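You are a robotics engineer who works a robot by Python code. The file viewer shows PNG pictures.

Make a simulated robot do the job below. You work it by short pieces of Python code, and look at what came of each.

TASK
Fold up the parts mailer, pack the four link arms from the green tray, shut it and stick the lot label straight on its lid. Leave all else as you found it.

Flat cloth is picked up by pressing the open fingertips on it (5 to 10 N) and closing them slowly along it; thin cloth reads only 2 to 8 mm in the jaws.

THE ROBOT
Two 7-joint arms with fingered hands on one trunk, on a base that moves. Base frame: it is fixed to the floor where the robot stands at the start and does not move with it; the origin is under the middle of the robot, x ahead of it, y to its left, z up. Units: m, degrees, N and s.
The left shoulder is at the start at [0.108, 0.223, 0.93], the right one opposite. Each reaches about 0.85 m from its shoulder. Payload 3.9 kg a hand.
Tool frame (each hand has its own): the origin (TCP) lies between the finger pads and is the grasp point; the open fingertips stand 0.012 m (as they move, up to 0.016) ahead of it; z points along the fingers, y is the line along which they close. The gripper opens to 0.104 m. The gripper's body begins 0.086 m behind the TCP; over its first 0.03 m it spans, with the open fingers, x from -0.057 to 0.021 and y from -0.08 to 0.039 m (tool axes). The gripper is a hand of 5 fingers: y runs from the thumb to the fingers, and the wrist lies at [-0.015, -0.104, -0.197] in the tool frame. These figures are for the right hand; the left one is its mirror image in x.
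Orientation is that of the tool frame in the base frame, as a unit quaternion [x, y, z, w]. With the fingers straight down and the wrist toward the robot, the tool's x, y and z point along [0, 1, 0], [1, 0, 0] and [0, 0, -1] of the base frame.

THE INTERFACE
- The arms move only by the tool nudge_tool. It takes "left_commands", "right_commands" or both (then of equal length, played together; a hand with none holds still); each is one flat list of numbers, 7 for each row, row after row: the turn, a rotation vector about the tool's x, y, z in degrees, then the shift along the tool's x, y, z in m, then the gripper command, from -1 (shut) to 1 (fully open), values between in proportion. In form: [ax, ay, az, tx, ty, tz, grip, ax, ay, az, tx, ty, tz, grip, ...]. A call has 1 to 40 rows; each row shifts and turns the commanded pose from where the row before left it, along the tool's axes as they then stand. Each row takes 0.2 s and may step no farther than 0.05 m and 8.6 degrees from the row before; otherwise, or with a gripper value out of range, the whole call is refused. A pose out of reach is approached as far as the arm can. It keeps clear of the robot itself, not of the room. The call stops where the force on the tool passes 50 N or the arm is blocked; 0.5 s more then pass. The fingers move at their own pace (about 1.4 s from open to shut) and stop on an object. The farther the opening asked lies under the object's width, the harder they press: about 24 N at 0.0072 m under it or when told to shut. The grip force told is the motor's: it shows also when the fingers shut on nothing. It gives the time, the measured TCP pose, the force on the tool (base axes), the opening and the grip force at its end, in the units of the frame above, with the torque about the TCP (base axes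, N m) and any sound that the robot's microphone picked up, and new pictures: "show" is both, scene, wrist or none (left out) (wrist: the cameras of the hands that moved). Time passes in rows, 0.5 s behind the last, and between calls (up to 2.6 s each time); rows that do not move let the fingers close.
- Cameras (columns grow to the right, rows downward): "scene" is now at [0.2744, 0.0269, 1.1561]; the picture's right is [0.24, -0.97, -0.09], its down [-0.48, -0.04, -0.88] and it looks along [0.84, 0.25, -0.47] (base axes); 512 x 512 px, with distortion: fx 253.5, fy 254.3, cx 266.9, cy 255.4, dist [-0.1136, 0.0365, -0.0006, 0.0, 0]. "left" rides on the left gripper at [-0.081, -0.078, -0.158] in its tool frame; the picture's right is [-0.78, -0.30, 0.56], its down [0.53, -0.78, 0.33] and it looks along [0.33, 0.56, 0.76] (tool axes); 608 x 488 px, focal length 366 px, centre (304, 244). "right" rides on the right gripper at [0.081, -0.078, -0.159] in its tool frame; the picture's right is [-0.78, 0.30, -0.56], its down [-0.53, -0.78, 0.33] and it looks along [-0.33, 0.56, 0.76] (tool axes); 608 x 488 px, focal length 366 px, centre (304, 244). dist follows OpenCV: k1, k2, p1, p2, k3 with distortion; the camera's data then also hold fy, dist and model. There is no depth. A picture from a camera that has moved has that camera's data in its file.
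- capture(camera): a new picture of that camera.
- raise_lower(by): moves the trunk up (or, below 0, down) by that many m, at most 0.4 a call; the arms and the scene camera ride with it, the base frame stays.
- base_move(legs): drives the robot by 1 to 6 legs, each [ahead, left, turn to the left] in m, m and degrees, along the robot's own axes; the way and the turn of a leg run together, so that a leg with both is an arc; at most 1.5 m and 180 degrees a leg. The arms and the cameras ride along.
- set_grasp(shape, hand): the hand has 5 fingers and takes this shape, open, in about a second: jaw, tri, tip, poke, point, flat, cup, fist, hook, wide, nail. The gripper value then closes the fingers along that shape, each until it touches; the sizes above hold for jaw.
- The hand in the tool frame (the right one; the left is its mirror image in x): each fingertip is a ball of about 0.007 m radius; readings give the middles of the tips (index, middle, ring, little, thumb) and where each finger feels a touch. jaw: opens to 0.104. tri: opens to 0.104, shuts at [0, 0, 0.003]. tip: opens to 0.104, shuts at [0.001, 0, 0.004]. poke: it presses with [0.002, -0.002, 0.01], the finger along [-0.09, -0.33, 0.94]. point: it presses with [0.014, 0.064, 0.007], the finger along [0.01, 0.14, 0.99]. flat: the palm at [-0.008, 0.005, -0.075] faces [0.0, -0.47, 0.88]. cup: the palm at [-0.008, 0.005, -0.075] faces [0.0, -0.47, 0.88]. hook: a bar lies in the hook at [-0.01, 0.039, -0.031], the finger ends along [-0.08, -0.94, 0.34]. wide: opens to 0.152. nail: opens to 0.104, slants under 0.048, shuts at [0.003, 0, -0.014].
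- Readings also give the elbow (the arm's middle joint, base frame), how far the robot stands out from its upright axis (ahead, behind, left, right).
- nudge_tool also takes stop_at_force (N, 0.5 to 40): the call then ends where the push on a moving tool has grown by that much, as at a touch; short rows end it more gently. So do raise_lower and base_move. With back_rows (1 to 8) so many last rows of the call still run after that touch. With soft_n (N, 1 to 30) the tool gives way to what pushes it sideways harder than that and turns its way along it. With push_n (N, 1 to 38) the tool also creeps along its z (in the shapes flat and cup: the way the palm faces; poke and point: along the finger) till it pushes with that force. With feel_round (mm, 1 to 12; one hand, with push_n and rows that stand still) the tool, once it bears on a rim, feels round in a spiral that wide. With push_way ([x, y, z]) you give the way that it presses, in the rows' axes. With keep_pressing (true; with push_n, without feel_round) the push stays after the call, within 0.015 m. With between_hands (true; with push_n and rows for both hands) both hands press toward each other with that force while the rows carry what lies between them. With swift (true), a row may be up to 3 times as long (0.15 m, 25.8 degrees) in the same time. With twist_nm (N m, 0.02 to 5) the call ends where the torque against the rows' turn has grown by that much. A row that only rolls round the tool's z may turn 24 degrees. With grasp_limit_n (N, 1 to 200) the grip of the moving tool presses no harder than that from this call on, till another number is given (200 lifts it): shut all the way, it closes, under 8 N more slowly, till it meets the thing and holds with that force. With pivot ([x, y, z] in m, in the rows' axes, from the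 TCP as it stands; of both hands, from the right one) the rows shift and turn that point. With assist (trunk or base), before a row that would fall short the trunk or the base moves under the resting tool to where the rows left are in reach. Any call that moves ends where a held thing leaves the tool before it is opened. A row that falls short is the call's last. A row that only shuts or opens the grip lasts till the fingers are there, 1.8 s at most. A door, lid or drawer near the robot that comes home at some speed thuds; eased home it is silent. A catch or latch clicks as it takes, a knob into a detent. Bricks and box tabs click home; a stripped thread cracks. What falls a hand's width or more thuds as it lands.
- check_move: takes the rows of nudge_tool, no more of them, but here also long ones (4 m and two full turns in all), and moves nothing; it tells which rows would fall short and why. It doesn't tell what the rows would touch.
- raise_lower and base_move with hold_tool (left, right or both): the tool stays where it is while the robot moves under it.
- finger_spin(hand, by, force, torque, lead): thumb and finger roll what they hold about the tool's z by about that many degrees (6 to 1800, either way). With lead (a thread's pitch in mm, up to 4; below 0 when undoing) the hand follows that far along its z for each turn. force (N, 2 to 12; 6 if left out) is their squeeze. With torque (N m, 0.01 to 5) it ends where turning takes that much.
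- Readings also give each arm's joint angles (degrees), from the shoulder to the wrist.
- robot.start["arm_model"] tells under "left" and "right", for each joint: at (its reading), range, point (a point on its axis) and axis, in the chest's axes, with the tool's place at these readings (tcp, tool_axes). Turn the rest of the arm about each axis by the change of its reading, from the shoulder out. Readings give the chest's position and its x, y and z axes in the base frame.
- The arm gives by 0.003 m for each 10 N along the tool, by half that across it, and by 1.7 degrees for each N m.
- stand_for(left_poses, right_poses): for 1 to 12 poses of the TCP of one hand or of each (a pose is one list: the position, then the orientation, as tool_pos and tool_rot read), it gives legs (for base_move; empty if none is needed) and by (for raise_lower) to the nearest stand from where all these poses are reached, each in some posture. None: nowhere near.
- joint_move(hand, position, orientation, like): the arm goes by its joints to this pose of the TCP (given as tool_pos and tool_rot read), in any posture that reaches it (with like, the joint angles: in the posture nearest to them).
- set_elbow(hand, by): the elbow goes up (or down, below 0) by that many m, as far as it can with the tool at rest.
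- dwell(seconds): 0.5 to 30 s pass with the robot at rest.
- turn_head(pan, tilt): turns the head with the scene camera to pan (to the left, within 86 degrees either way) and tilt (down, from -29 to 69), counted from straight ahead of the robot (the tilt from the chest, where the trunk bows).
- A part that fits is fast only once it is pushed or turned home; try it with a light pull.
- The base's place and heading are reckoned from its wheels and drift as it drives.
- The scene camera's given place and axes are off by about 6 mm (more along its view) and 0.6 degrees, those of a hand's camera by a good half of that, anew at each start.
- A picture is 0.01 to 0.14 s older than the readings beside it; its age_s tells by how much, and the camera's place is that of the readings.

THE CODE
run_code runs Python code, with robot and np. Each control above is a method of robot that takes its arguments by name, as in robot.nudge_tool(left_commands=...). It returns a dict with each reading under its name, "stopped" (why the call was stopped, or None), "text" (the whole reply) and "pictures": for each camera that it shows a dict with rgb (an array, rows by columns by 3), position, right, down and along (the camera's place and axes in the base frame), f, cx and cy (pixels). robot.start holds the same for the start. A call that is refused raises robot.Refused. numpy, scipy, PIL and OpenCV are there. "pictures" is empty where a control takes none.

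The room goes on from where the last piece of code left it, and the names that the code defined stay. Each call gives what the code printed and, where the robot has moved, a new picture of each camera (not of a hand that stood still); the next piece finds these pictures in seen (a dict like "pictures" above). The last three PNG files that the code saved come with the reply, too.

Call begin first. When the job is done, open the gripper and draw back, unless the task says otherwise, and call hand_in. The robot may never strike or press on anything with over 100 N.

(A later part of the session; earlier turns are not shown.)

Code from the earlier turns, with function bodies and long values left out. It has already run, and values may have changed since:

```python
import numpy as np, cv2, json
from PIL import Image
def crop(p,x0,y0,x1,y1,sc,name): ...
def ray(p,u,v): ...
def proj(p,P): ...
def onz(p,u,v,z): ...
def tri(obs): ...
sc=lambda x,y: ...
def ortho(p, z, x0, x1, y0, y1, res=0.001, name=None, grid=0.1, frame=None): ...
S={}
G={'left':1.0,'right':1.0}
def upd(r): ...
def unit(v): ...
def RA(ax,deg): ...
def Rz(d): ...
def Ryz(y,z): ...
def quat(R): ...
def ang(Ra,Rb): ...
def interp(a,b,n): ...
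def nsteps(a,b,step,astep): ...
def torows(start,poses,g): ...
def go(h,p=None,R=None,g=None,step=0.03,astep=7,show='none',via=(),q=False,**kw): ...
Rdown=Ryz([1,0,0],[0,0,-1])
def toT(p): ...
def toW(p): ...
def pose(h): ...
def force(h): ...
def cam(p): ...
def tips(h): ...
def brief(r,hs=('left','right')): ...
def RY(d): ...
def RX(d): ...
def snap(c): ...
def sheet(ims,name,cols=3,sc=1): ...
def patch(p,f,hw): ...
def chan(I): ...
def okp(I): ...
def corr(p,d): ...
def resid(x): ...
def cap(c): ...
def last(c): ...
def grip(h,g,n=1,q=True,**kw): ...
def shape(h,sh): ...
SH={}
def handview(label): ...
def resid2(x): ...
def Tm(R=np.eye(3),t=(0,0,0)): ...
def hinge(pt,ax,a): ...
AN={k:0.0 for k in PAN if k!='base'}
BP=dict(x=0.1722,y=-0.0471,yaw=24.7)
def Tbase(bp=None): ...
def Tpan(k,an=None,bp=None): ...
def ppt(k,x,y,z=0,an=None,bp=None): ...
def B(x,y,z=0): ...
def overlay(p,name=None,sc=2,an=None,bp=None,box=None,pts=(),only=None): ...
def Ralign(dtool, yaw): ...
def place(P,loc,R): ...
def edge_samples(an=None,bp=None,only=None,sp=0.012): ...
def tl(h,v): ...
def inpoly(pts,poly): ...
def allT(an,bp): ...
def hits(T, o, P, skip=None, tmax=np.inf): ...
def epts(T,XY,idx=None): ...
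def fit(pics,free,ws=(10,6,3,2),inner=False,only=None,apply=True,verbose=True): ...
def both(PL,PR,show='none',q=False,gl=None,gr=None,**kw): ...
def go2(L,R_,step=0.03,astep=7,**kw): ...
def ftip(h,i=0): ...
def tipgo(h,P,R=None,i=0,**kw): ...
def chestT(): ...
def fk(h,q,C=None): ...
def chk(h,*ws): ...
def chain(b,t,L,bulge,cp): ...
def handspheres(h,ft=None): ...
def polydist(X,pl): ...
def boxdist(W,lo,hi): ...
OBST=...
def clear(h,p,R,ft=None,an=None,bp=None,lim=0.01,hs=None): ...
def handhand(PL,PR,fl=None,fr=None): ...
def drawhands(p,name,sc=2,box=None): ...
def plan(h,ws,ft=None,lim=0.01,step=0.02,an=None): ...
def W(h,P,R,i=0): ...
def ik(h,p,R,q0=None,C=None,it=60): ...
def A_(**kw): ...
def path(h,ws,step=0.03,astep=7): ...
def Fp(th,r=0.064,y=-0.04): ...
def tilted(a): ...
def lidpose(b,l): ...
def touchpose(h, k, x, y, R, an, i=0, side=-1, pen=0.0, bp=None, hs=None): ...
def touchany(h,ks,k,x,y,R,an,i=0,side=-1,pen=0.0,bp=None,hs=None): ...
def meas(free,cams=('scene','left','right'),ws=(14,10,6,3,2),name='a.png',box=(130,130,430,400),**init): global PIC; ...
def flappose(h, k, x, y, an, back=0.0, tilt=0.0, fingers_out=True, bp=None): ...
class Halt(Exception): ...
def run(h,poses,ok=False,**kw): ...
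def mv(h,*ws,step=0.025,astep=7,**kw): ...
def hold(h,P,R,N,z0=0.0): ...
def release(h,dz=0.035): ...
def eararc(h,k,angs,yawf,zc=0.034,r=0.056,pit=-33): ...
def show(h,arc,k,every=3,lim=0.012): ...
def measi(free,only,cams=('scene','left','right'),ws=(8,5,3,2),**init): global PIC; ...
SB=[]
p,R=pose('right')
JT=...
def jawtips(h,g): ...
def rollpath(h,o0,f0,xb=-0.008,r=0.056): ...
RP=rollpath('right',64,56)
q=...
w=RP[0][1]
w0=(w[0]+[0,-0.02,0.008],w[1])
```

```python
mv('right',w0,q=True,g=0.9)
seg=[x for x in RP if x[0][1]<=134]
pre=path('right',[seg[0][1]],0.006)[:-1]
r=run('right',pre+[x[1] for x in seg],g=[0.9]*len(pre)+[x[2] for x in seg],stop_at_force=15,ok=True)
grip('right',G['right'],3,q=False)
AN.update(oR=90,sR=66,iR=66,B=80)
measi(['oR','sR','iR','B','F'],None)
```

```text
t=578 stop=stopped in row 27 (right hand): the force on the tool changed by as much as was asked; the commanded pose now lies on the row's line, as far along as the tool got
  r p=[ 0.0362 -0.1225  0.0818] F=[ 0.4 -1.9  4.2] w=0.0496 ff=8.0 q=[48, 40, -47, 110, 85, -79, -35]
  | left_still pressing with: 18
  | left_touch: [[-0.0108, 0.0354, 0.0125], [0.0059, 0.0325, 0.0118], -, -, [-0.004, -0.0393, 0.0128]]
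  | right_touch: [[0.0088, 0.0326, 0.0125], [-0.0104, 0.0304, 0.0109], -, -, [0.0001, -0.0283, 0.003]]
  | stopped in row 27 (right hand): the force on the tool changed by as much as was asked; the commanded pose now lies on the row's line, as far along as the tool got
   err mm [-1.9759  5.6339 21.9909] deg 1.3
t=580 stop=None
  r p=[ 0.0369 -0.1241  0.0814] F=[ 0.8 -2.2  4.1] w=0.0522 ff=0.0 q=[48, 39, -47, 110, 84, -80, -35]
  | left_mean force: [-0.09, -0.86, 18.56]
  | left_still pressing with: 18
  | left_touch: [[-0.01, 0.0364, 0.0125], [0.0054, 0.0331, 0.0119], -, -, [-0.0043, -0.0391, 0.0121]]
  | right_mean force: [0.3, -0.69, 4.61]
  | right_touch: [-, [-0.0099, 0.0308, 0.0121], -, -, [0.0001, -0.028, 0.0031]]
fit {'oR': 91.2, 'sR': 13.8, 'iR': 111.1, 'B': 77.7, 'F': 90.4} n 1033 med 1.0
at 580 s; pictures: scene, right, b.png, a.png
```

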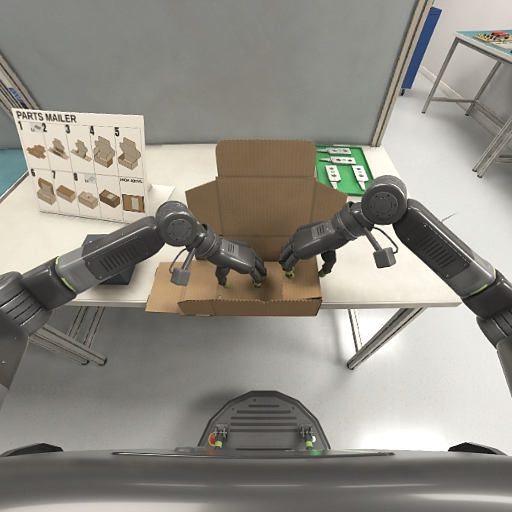

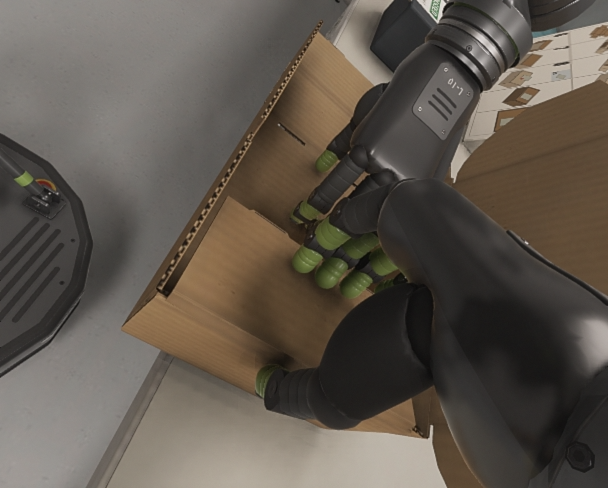

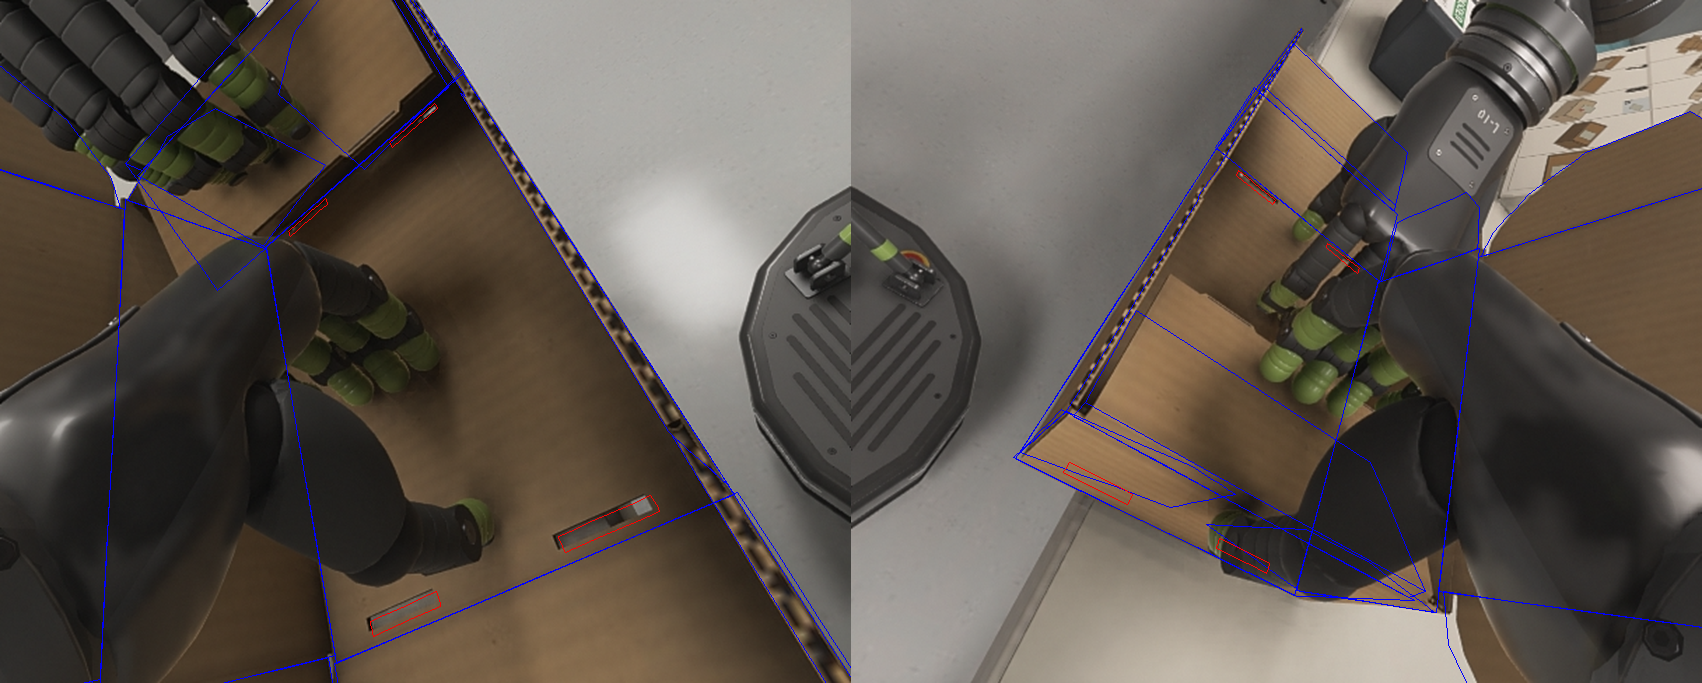

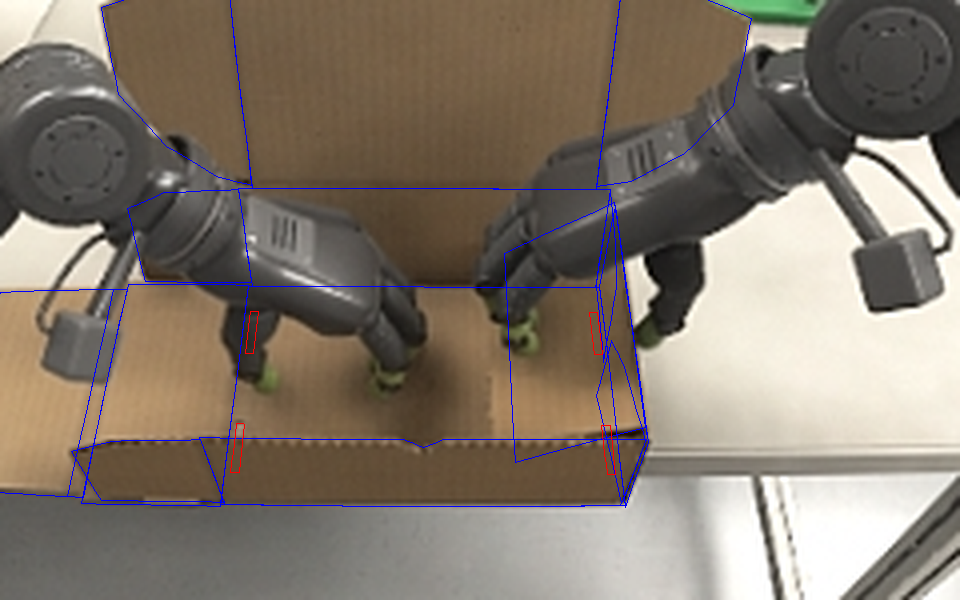

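```python
AN.update(oR=90,sR=52,iR=52,B=77)
fit([PIC['left'],PIC['right'],PIC['scene']],['oR','sR','iR'],ws=(6,4,3,2),inner=True,only=['oR','iR'])
def inB(P): return (np.atleast_2d(P)-Tbase()[:3,3])@Tbase()[:3,:3]
print(inB(tips('right')))
sheet([overlay(PIC['left'],None,3,box=(60,0,360,230)),overlay(PIC['right'],None,2.6,box=(100,190,460,460))],'a.png',2)
sheet([Image.fromarray(PIC['left']['rgb']).crop((60,0,360,230)).resize((900,690),Image.LANCZOS),Image.fromarray(PIC['right']['rgb']).crop((100,190,460,460)).resize((936,702),Image.LANCZOS)],'b.png',2)
```

```text
fit {'oR': 89.5, 'sR': 36.6, 'iR': 75.1} n 142 med 1.0
[[-0.0155 -0.0565  0.0745]
 [ 0.0017 -0.0573  0.0747]
 [ 0.0169 -0.0564  0.079 ]
 [ 0.033  -0.0541  0.0907]
 [-0.0094 -0.124   0.0749]]
at 580 s; pictures: a.png, b.png
```

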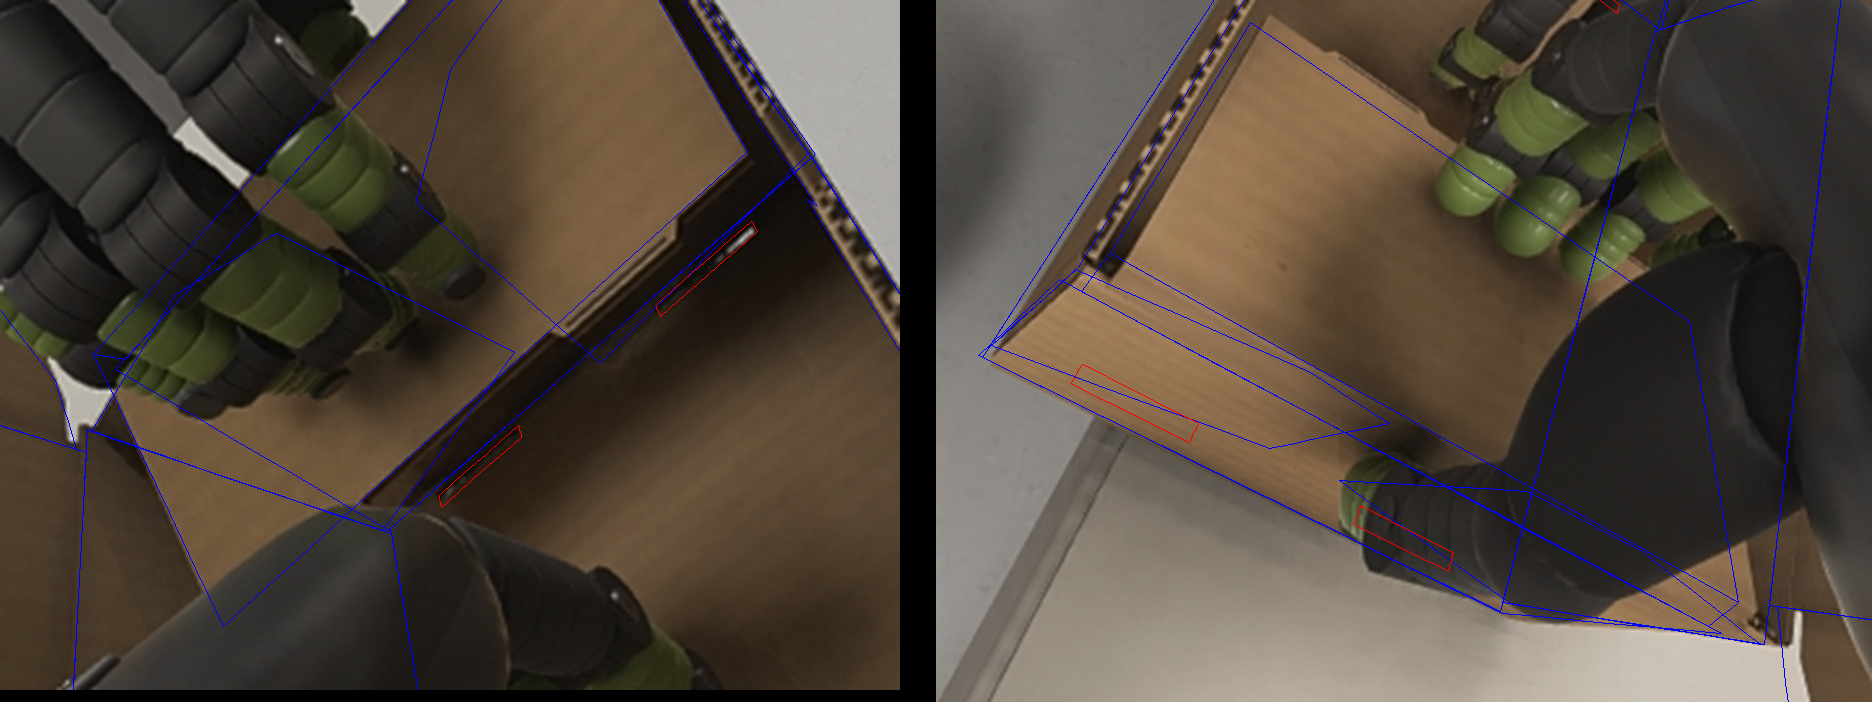

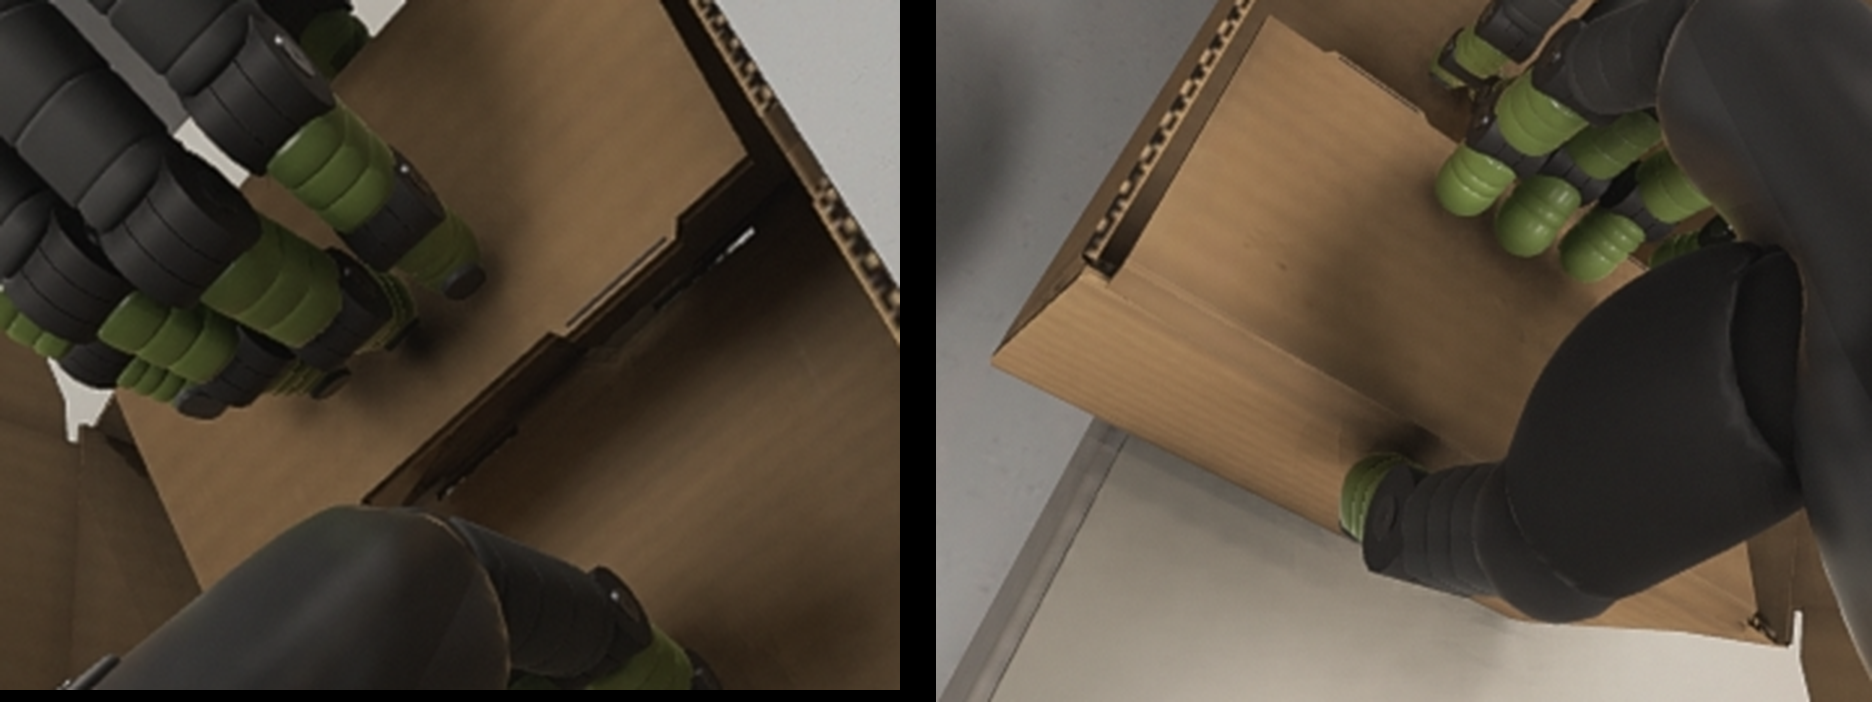

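```python
def rollsteps(h,RP,f0,f1,n=2,fmax=14):
    seg=[x for x in RP if f0<x[0][1]<=f1]
    for i in range(0,len(seg),n):
        ch=seg[i:i+n]
        r=run(h,[x[1] for x in ch],g=[x[2] for x in ch],ok=True,q=True)
        tb=inB(tips(h)); extra=[l for l in r['text'].split('\n') if 'sound' in l or 'click' in l or 'heard' in l]
        print(ch[-1][0][1],'F',force(h).round(1),'w %.4f ff %.1f'%(S[h+'_gripper_width'],S[h+'_finger_force']),tb[1].round(4),tb[4].round(4),extra,r['stopped'])
        if np.linalg.norm(force(h))>fmax or r['stopped']: break
    return r
r=rollsteps('right',RP,114,154)
AN.update(oR=90,sR=70,iR=80,B=80)
measi(['oR','sR','iR','B','F'],None)
```

```text
122 F [-0.9  0.5 13.3] w 0.0579 ff 0.0 [ 0.0012 -0.0496  0.0704] [-0.0093 -0.1237  0.0698] [] None
130 F [-4.   0.6 33. ] w 0.0549 ff 6.7 [ 0.0016 -0.0525  0.0689] [-0.0082 -0.1224  0.067 ] [] None
fit {'oR': 91.2, 'sR': 12.9, 'iR': 140.2, 'B': 77.4, 'F': 90.1} n 1046 med 0.99
at 582 s; pictures: scene, right, b.png, a.png
```

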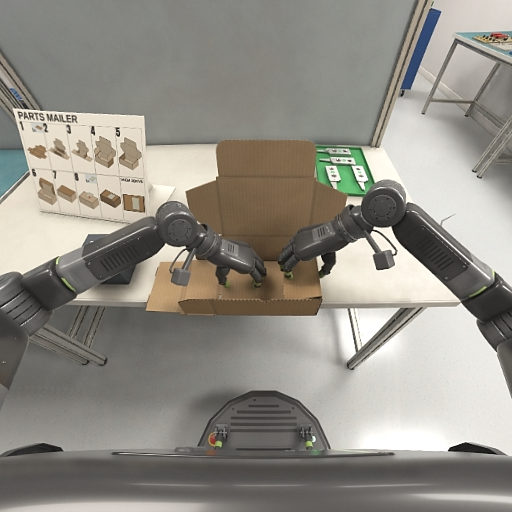

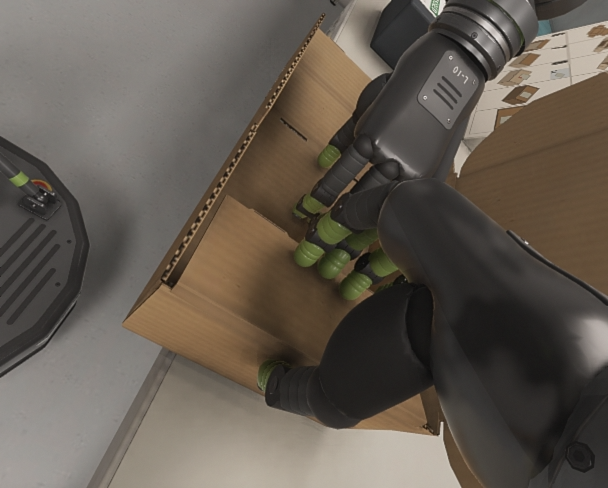

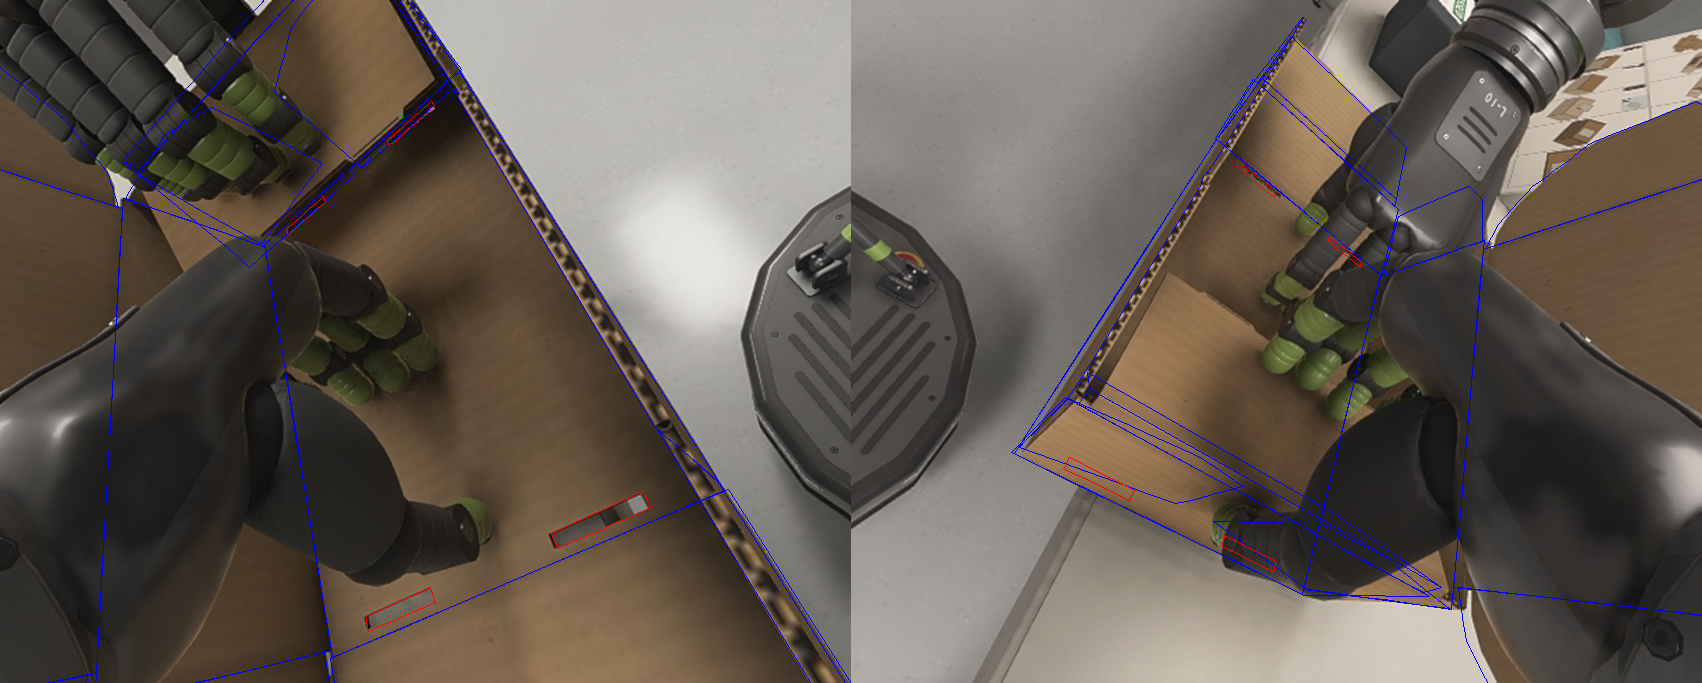

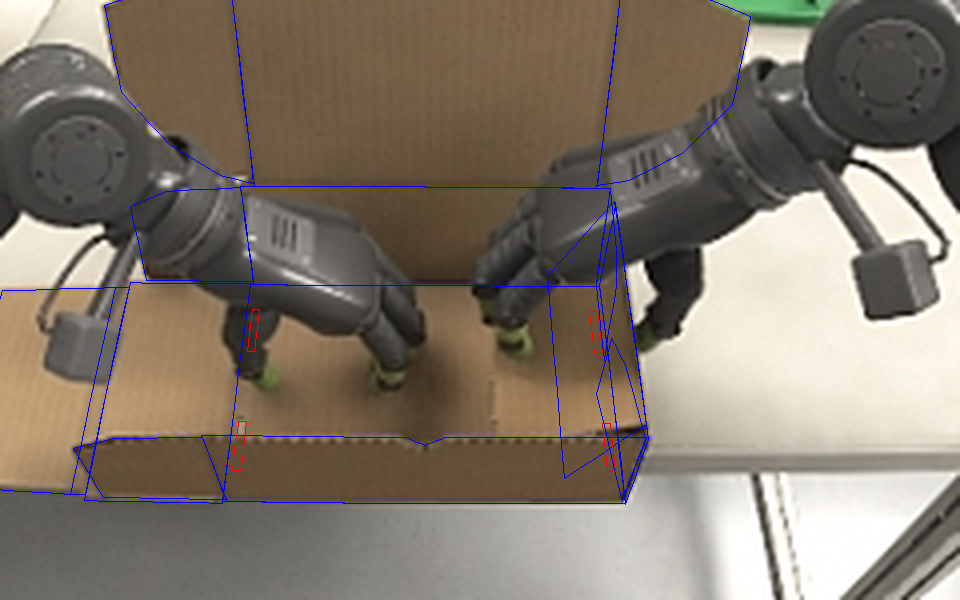

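```python
p,R=pose('right')
r=run('right',[(p+[0,0,0.006*k],R) for k in(1,2,3)],ok=True,g=0.12)
grip('right',G['right'],3,q=False); print(inB(tips('right')))
AN.update(oR=90,sR=45,iR=60,B=77,eBR=95)
measi(['x','y','yaw','oR','iR','B','F'],None,ws=(5,3,2))
```

```text
t=583 stop=None
  r p=[ 0.0379 -0.1262  0.078 ] F=[-4.   3.6  8.8] w=0.0597 ff=0.1 q=[48, 40, -48, 109, 84, -80, -35]
  | left_still pressing with: 18
  | left_touch: [[-0.0104, 0.0369, 0.0117], -, -, -, [-0.0037, -0.0388, 0.012]]
  | right_touch: [-, [-0.0112, 0.0392, 0.0133], -, -, -]
   err mm [ -0.0076  -1.4318 -13.7   ] deg 2.0
t=584 stop=None
  r p=[ 0.0385 -0.1258  0.0767] F=[-2.4  4.9  6.7] w=0.0587 ff=0.0 q=[49, 39, -48, 110, 84, -80, -34]
  | left_mean force: [0.71, -1.69, 17.05]
  | left_still pressing with: 18
  | left_touch: [[-0.01, 0.0376, 0.0123], -, -, -, [-0.0029, -0.0379, 0.0125]]
  | right_mean force: [-3.4, 3.35, 7.57]
  | right_touch: [-, [-0.011, 0.0368, 0.0115], -, -, -]
[[-0.0141 -0.0547  0.0689]
 [ 0.0039 -0.0545  0.0692]
 [ 0.0197 -0.0539  0.0733]
 [ 0.0357 -0.0513  0.0856]
 [-0.0084 -0.1288  0.0709]]
fit {'x': 0.0464, 'y': -0.0339, 'yaw': 0.3, 'oR': 87.7, 'iR': 67.8, 'B': 77.5, 'F': 90.1} n 1089 med 1.0
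at 584 s; pictures: scene, right, b.png, a.png
```

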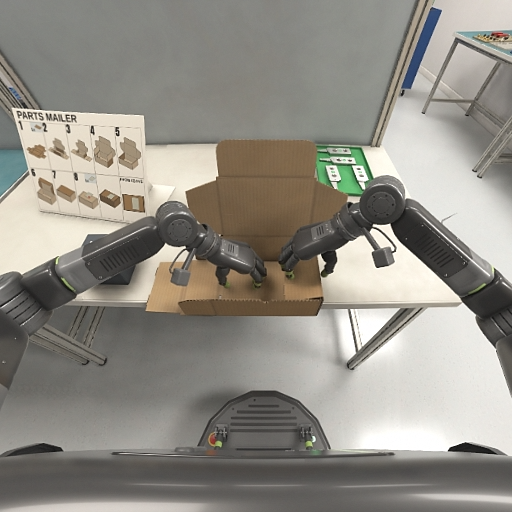

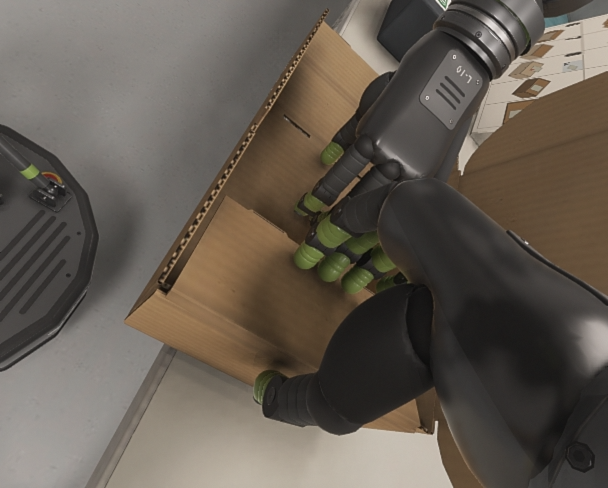

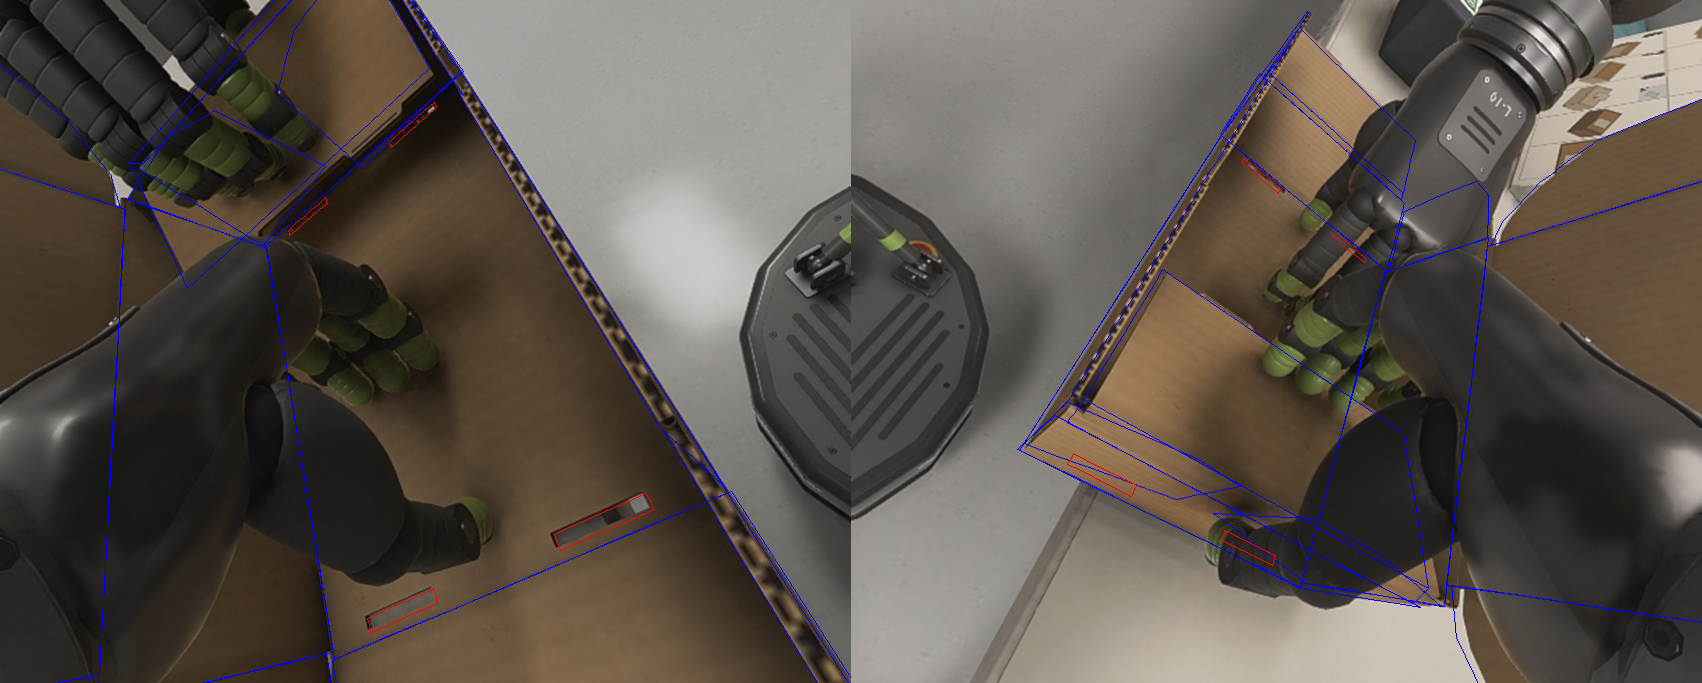

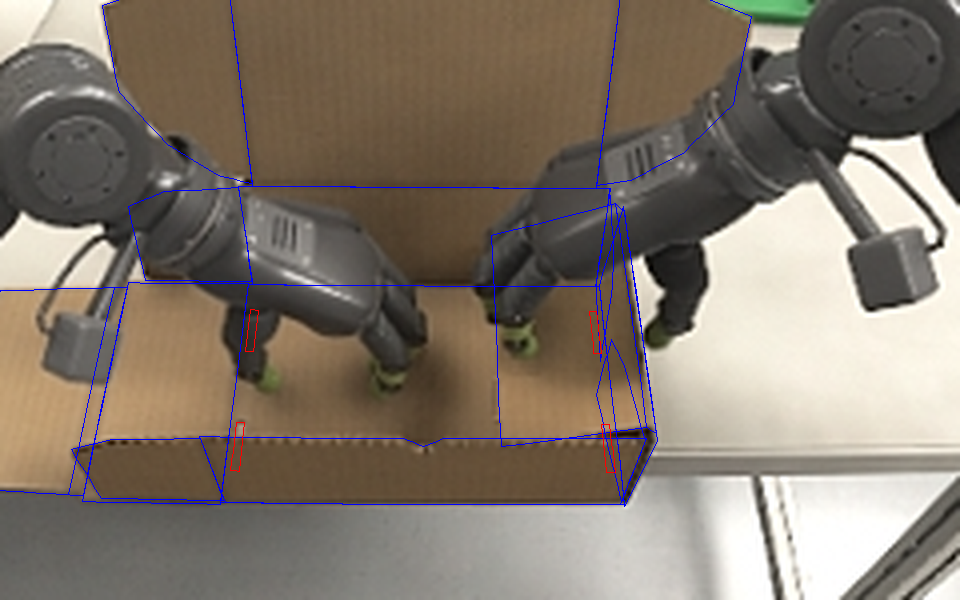

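```python
p,R=pose('right')
r=run('right',[(p+[0,-0.0005*k,0.005*k],R) for k in(1,2,3,4)],ok=True,g=0.35)
grip('right',G['right'],3,q=False); print(inB(tips('right')))
AN.update(oR=90,sR=45,iR=50)
p,R=pose('left'); RLp=Rz(-90)@RY(-10)@Rdown
hsl=handspheres('left')
LP=[]
for b in(77,80,83,86,89,92,94):
    an=A_(B=b); Rb=RY(0.7*(90-b))@RLp
    LP.append((b,touchany('left',['dL','lid','tuck'],'dL',0.245,0.128,Rb,an,hs=hsl)))
show('left',LP,'B',1)
w0=(LP[0][1][0]+[0.02,0,0],LP[0][1][1])
ws=[(p+[0,0,0.11],R),(B(-0.005,0.2,0.17),RLp),(B(0.02,0.27,0.18),RLp),(np.array([w0[0][0],B(0,0.27)[1],0.18]),w0[1]),w0]
plan('left',ws,lim=0.025); chk('left',*ws)
```

```text
t=585 stop=None
  r p=[ 0.0385 -0.1323  0.0944] F=[ 0.5 -1.1  0.5] w=0.0720 ff=0.1 q=[50, 40, -47, 110, 85, -82, -33]
  | left_still pressing with: 18
  | left_touch: [[-0.01, 0.0366, 0.0122], [0.0062, 0.0328, 0.0122], -, -, [-0.0039, -0.0388, 0.0115]]
  | right_touch: [-, [-0.0092, 0.0403, 0.0123], -, -, -]
   err mm [ 0.0145 -4.4537 -2.3   ] deg 1.0
t=586 stop=None
  r p=[ 0.0385 -0.1323  0.0943] F=[-0.4  0.1 -0.2] w=0.0732 ff=0.1 q=[50, 40, -47, 110, 85, -82, -33]
  | left_mean force: [-0.6, -1.04, 17.91]
  | left_still pressing with: 18
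  | left_touch: [[-0.0102, 0.0365, 0.0115], [0.0058, 0.0328, 0.012], -, -, [-0.0039, -0.038, 0.0123]]
  | right_mean force: [0.21, -0.1, 0.38]
  | right_touch: [-, [-0.0118, 0.042, 0.012], -, -, -]
[[-0.0136 -0.057   0.0861]
 [ 0.0023 -0.0563  0.0861]
 [ 0.0181 -0.0563  0.0901]
 [ 0.034  -0.0535  0.1027]
 [-0.009  -0.1413  0.0894]]
77 [0.185 0.128 0.159] [ 75  31 -58  57 112 -90 -62] 0.0 {'lid': ('ind1', 8), 'dL': ('ind1', 0), 'card': ('wrist', -8)} ('ind2', 'lit1', 184)
80 [0.175 0.128 0.162] [ 74  33 -57  63 111 -88 -60] 0.0 {'lid': ('ind1', 7), 'dL': ('ind1', -1), 'card': ('wrist', -3)} ('ind2', 'lit1', 180)
83 [0.166 0.128 0.165] [ 72  36 -56  69 111 -86 -59] 0.0 {'lid': ('ind1', 7), 'dL': ('ind1', -1), 'card': ('wrist', 6)} ('ind2', 'lit1', 176)
86 [0.157 0.128 0.167] [ 71  38 -56  74 111 -83 -58] 0.0 {'lid': ('ind1', 8), 'dL': ('ind1', 0)} ('ind2', 'lit1', 172)
89 [0.148 0.128 0.168] [ 70  41 -55  79 110 -81 -57] 0.0 {'lid': ('ind1', 7), 'dL': ('ind1', 0)} ('ind2', 'lit1', 169)
92 [0.138 0.128 0.169] [ 69  43 -55  84 110 -79 -56] 0.0 {'lid': ('ind1', 7), 'dL': ('ind1', 0)} ('ind2', 'lit1', 166)
94 [0.131 0.128 0.17 ] [ 68  45 -54  87 109 -78 -56] 0.0 {'lid': ('ind1', 7), 'dL': ('ind1', -1)} ('ind2', 'lit1', 164)
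[0.045 0.026 0.125] [ 66  38 -62 108  90 -73 -26] e0.000 {'base': ('ind3', 19), 'table': ('ind3', 22)} ('mid2', 'mid1', 40)
[0.04  0.166 0.173] [ 59  60 -48 106 115 -76 -51] e0.000 {} ('mid2', 'mid1', 190)
[0.065 0.236 0.183] [ 60  62 -46  94 119 -85 -62] e0.000 {} ('mid2', 'mid1', 262)
[0.205 0.236 0.18 ] [  82   30  -55   32  109 -104  -79] e0.000 {'card': ('palm', -28)} ('ind2', 'lit1', 292)
[0.205 0.128 0.159] [ 77  26 -56  47 109 -93 -66] e0.000 {'card': ('flange', -28), 'dL': ('ind1', 21)} ('ind2', 'lit1', 194)
every row is in reach
at 586 s; pictures: scene, right
```

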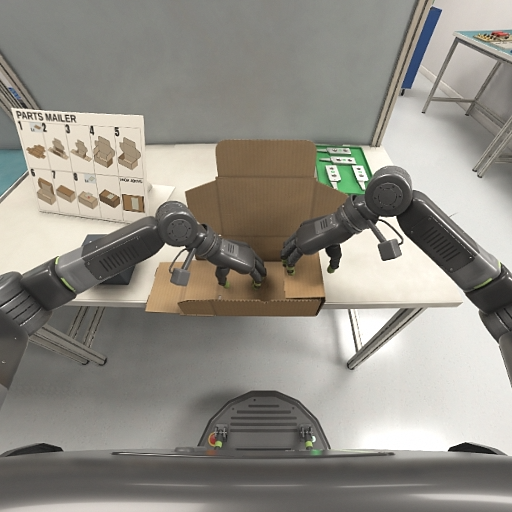

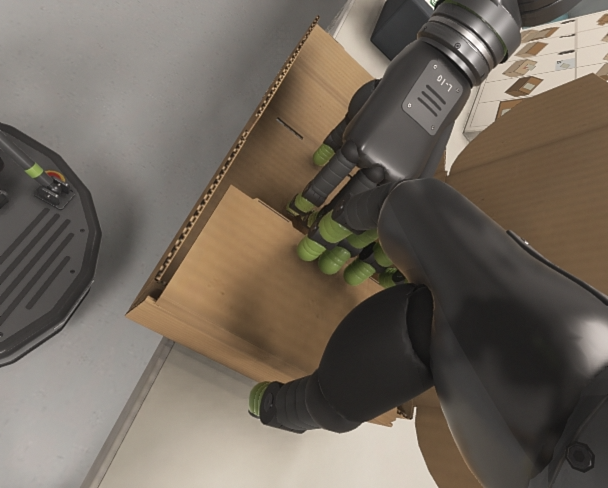

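```python
OBST.pop('card'); OBST.update(card0=([0.24,0.28,0],[0.47,0.76,0.08]),card1=([0.29,0.29,0],[0.47,0.76,0.16]),card2=([0.34,0.30,0],[0.47,0.76,0.28]))
r=rollsteps('right',RP,98,110,n=3)
release('left',0.03)
p,R=pose('left')
ws=[(np.array([p[0],p[1]+0.01,0.125]),R),(B(-0.005,0.2,0.17),RLp),(B(0.02,0.255,0.18),RLp),(np.array([w0[0][0],B(0,0.255)[1],0.18]),w0[1]),w0]
plan('left',ws,lim=0.025)
mv('left',*ws,step=0.025)
measi(['x','y','yaw','oR','iR','B','F'],None,ws=(5,3,2))
```

```text
110 F [0.2 0.4 0.6] w 0.0653 ff 0.0 [ 0.0034 -0.0543  0.0759] [-0.0081 -0.1348  0.0774] [] None
[0.045 0.036 0.125] [ 65  39 -62 109  90 -73 -26] e0.000 {} ('ind2', 'mid1', 46)
[0.04  0.166 0.173] [ 59  60 -48 106 115 -76 -51] e0.000 {} ('mid2', 'mid1', 188)
[0.065 0.221 0.183] [ 61  61 -47  96 118 -83 -59] e0.000 {} ('ind2', 'mid1', 244)
[0.205 0.221 0.18 ] [  81   30  -55   37  109 -102  -75] e0.000 {} ('ind2', 'lit1', 274)
[0.205 0.128 0.159] [ 76  26 -56  48 109 -93 -65] e0.000 {'dL': ('ind1', 21), 'lid': ('ind1', 24)} ('ind2', 'lit1', 190)
t=594 stop=None
  l p=[0.2048 0.1262 0.159 ] F=[0.7 0.8 0.6] w=0.0544 ff=0.1 q=[76, 27, -55, 50, 109, -93, -65]
  | right_touch: [-, [-0.0099, 0.0395, 0.0125], -, -, -]
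   err mm [ 0.0269 -1.7154 -0.0856] deg 0.3
fit {'x': 0.0471, 'y': -0.0342, 'yaw': 0.1, 'oR': 86.2, 'iR': 67.0, 'B': 79.4, 'F': 88.4} n 1514 med 0.87
at 594 s; pictures: scene, right, left, b.png, a.png
```

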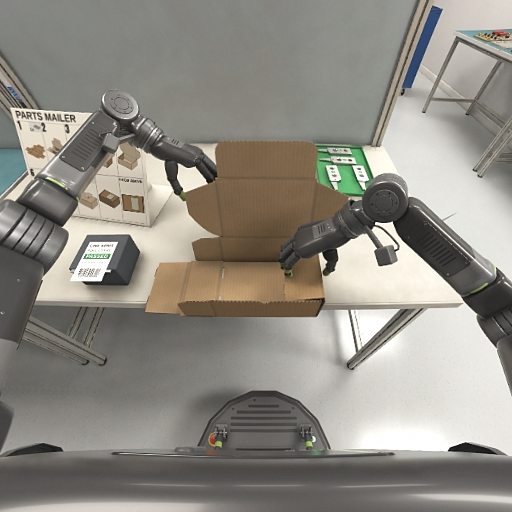

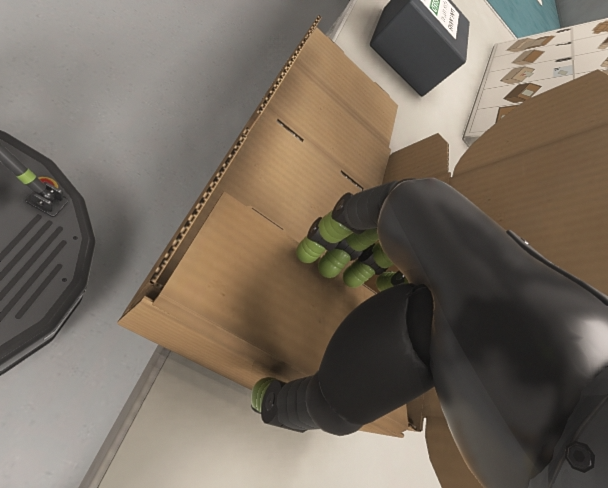

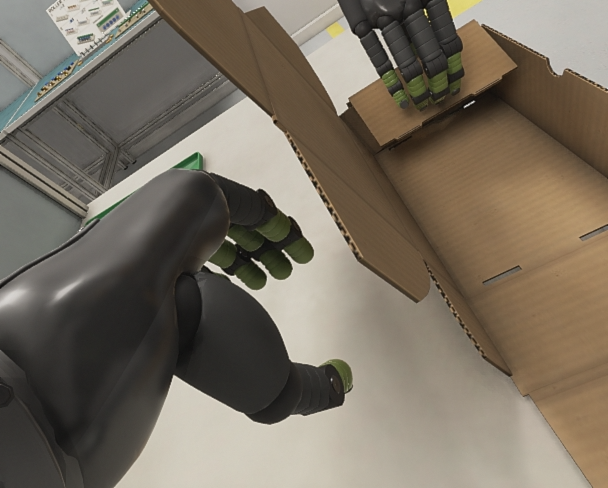

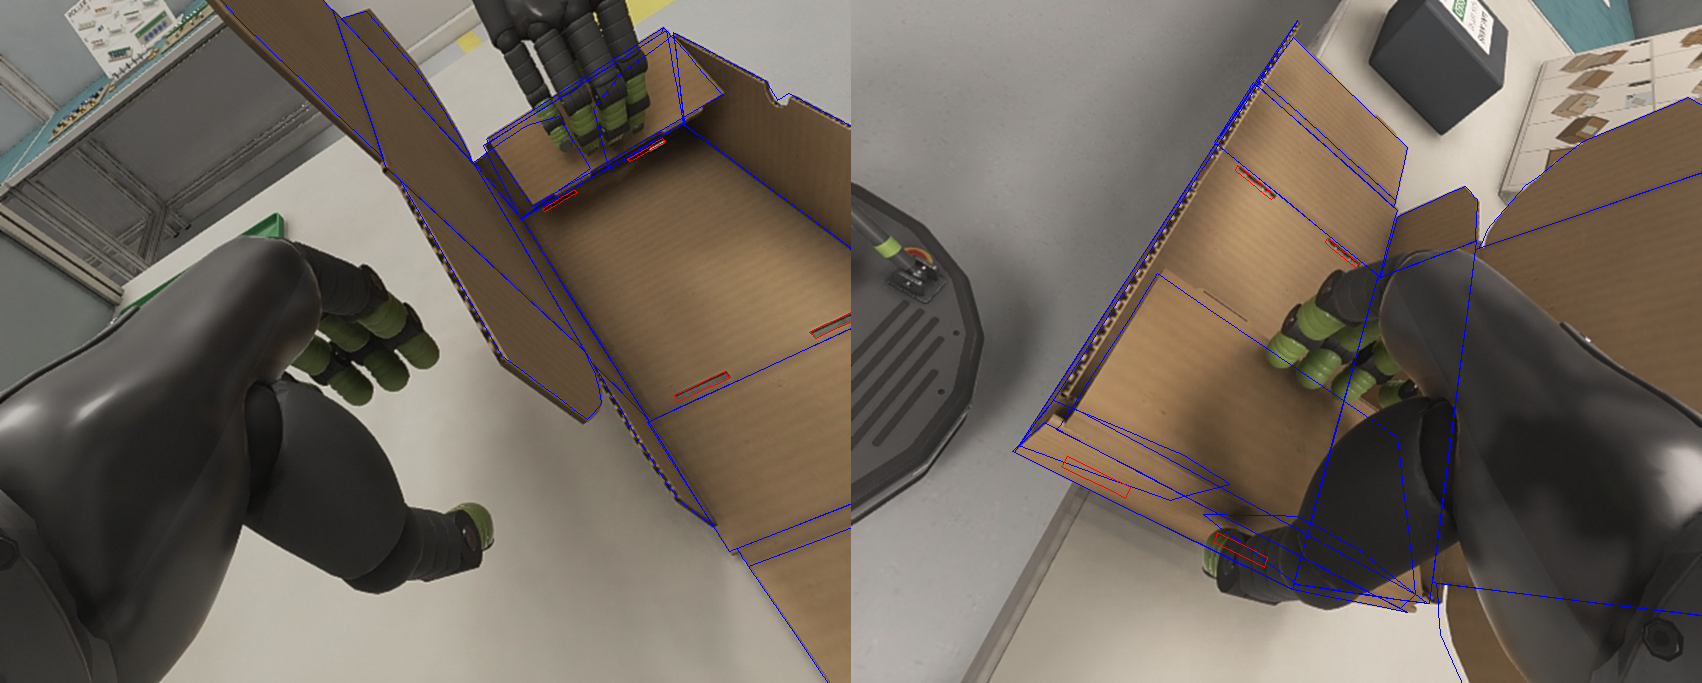

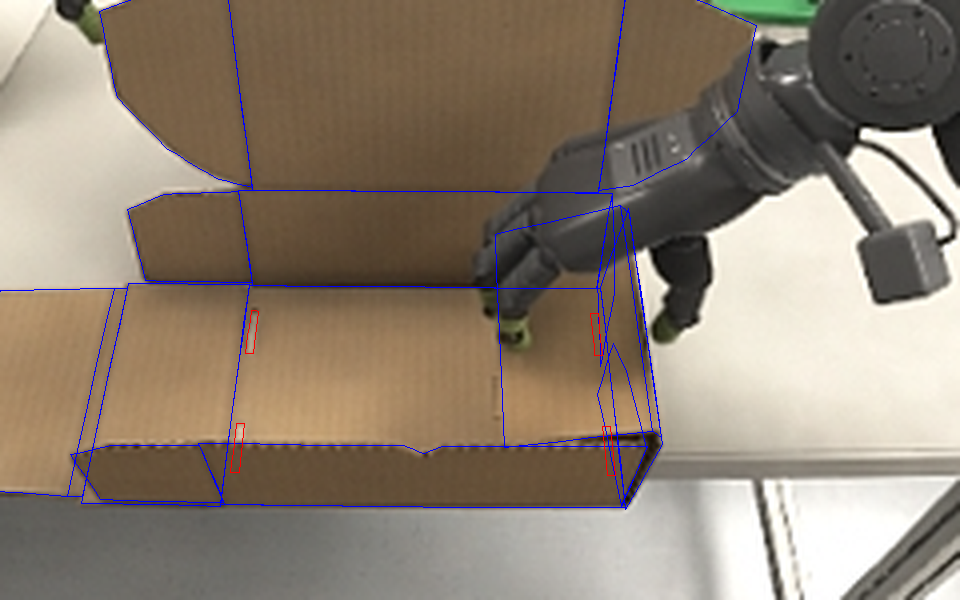

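```python
mv('left',*[w for b,w in LP if b<=92],step=0.004,astep=2)
measi(['x','y','yaw','pitch','z','oR','iR','B','lid','dL','F'],None,ws=(10,6,3,2),B=89)
```

```text
t=598 stop=None
  l p=[0.1378 0.1307 0.1695] F=[ 0.6  0.1 -0.5] w=0.0543 ff=0.1 q=[67, 43, -52, 86, 108, -80, -55]
  | right_touch: [-, [-0.0131, 0.0394, 0.0125], -, -, -]
   err mm [-0.3432  3.0335  0.1757] deg 0.2
fit {'x': 0.0451, 'y': -0.0329, 'yaw': 1.5, 'pitch': -0.0, 'z': -0.001, 'oR': 83.6, 'iR': 68.1, 'B': 89.4, 'lid': 1.9, 'dL': -1.4, 'F': 88.8} n 1533 med 0.68
at 598 s; pictures: scene, left, b.png, a.png
```

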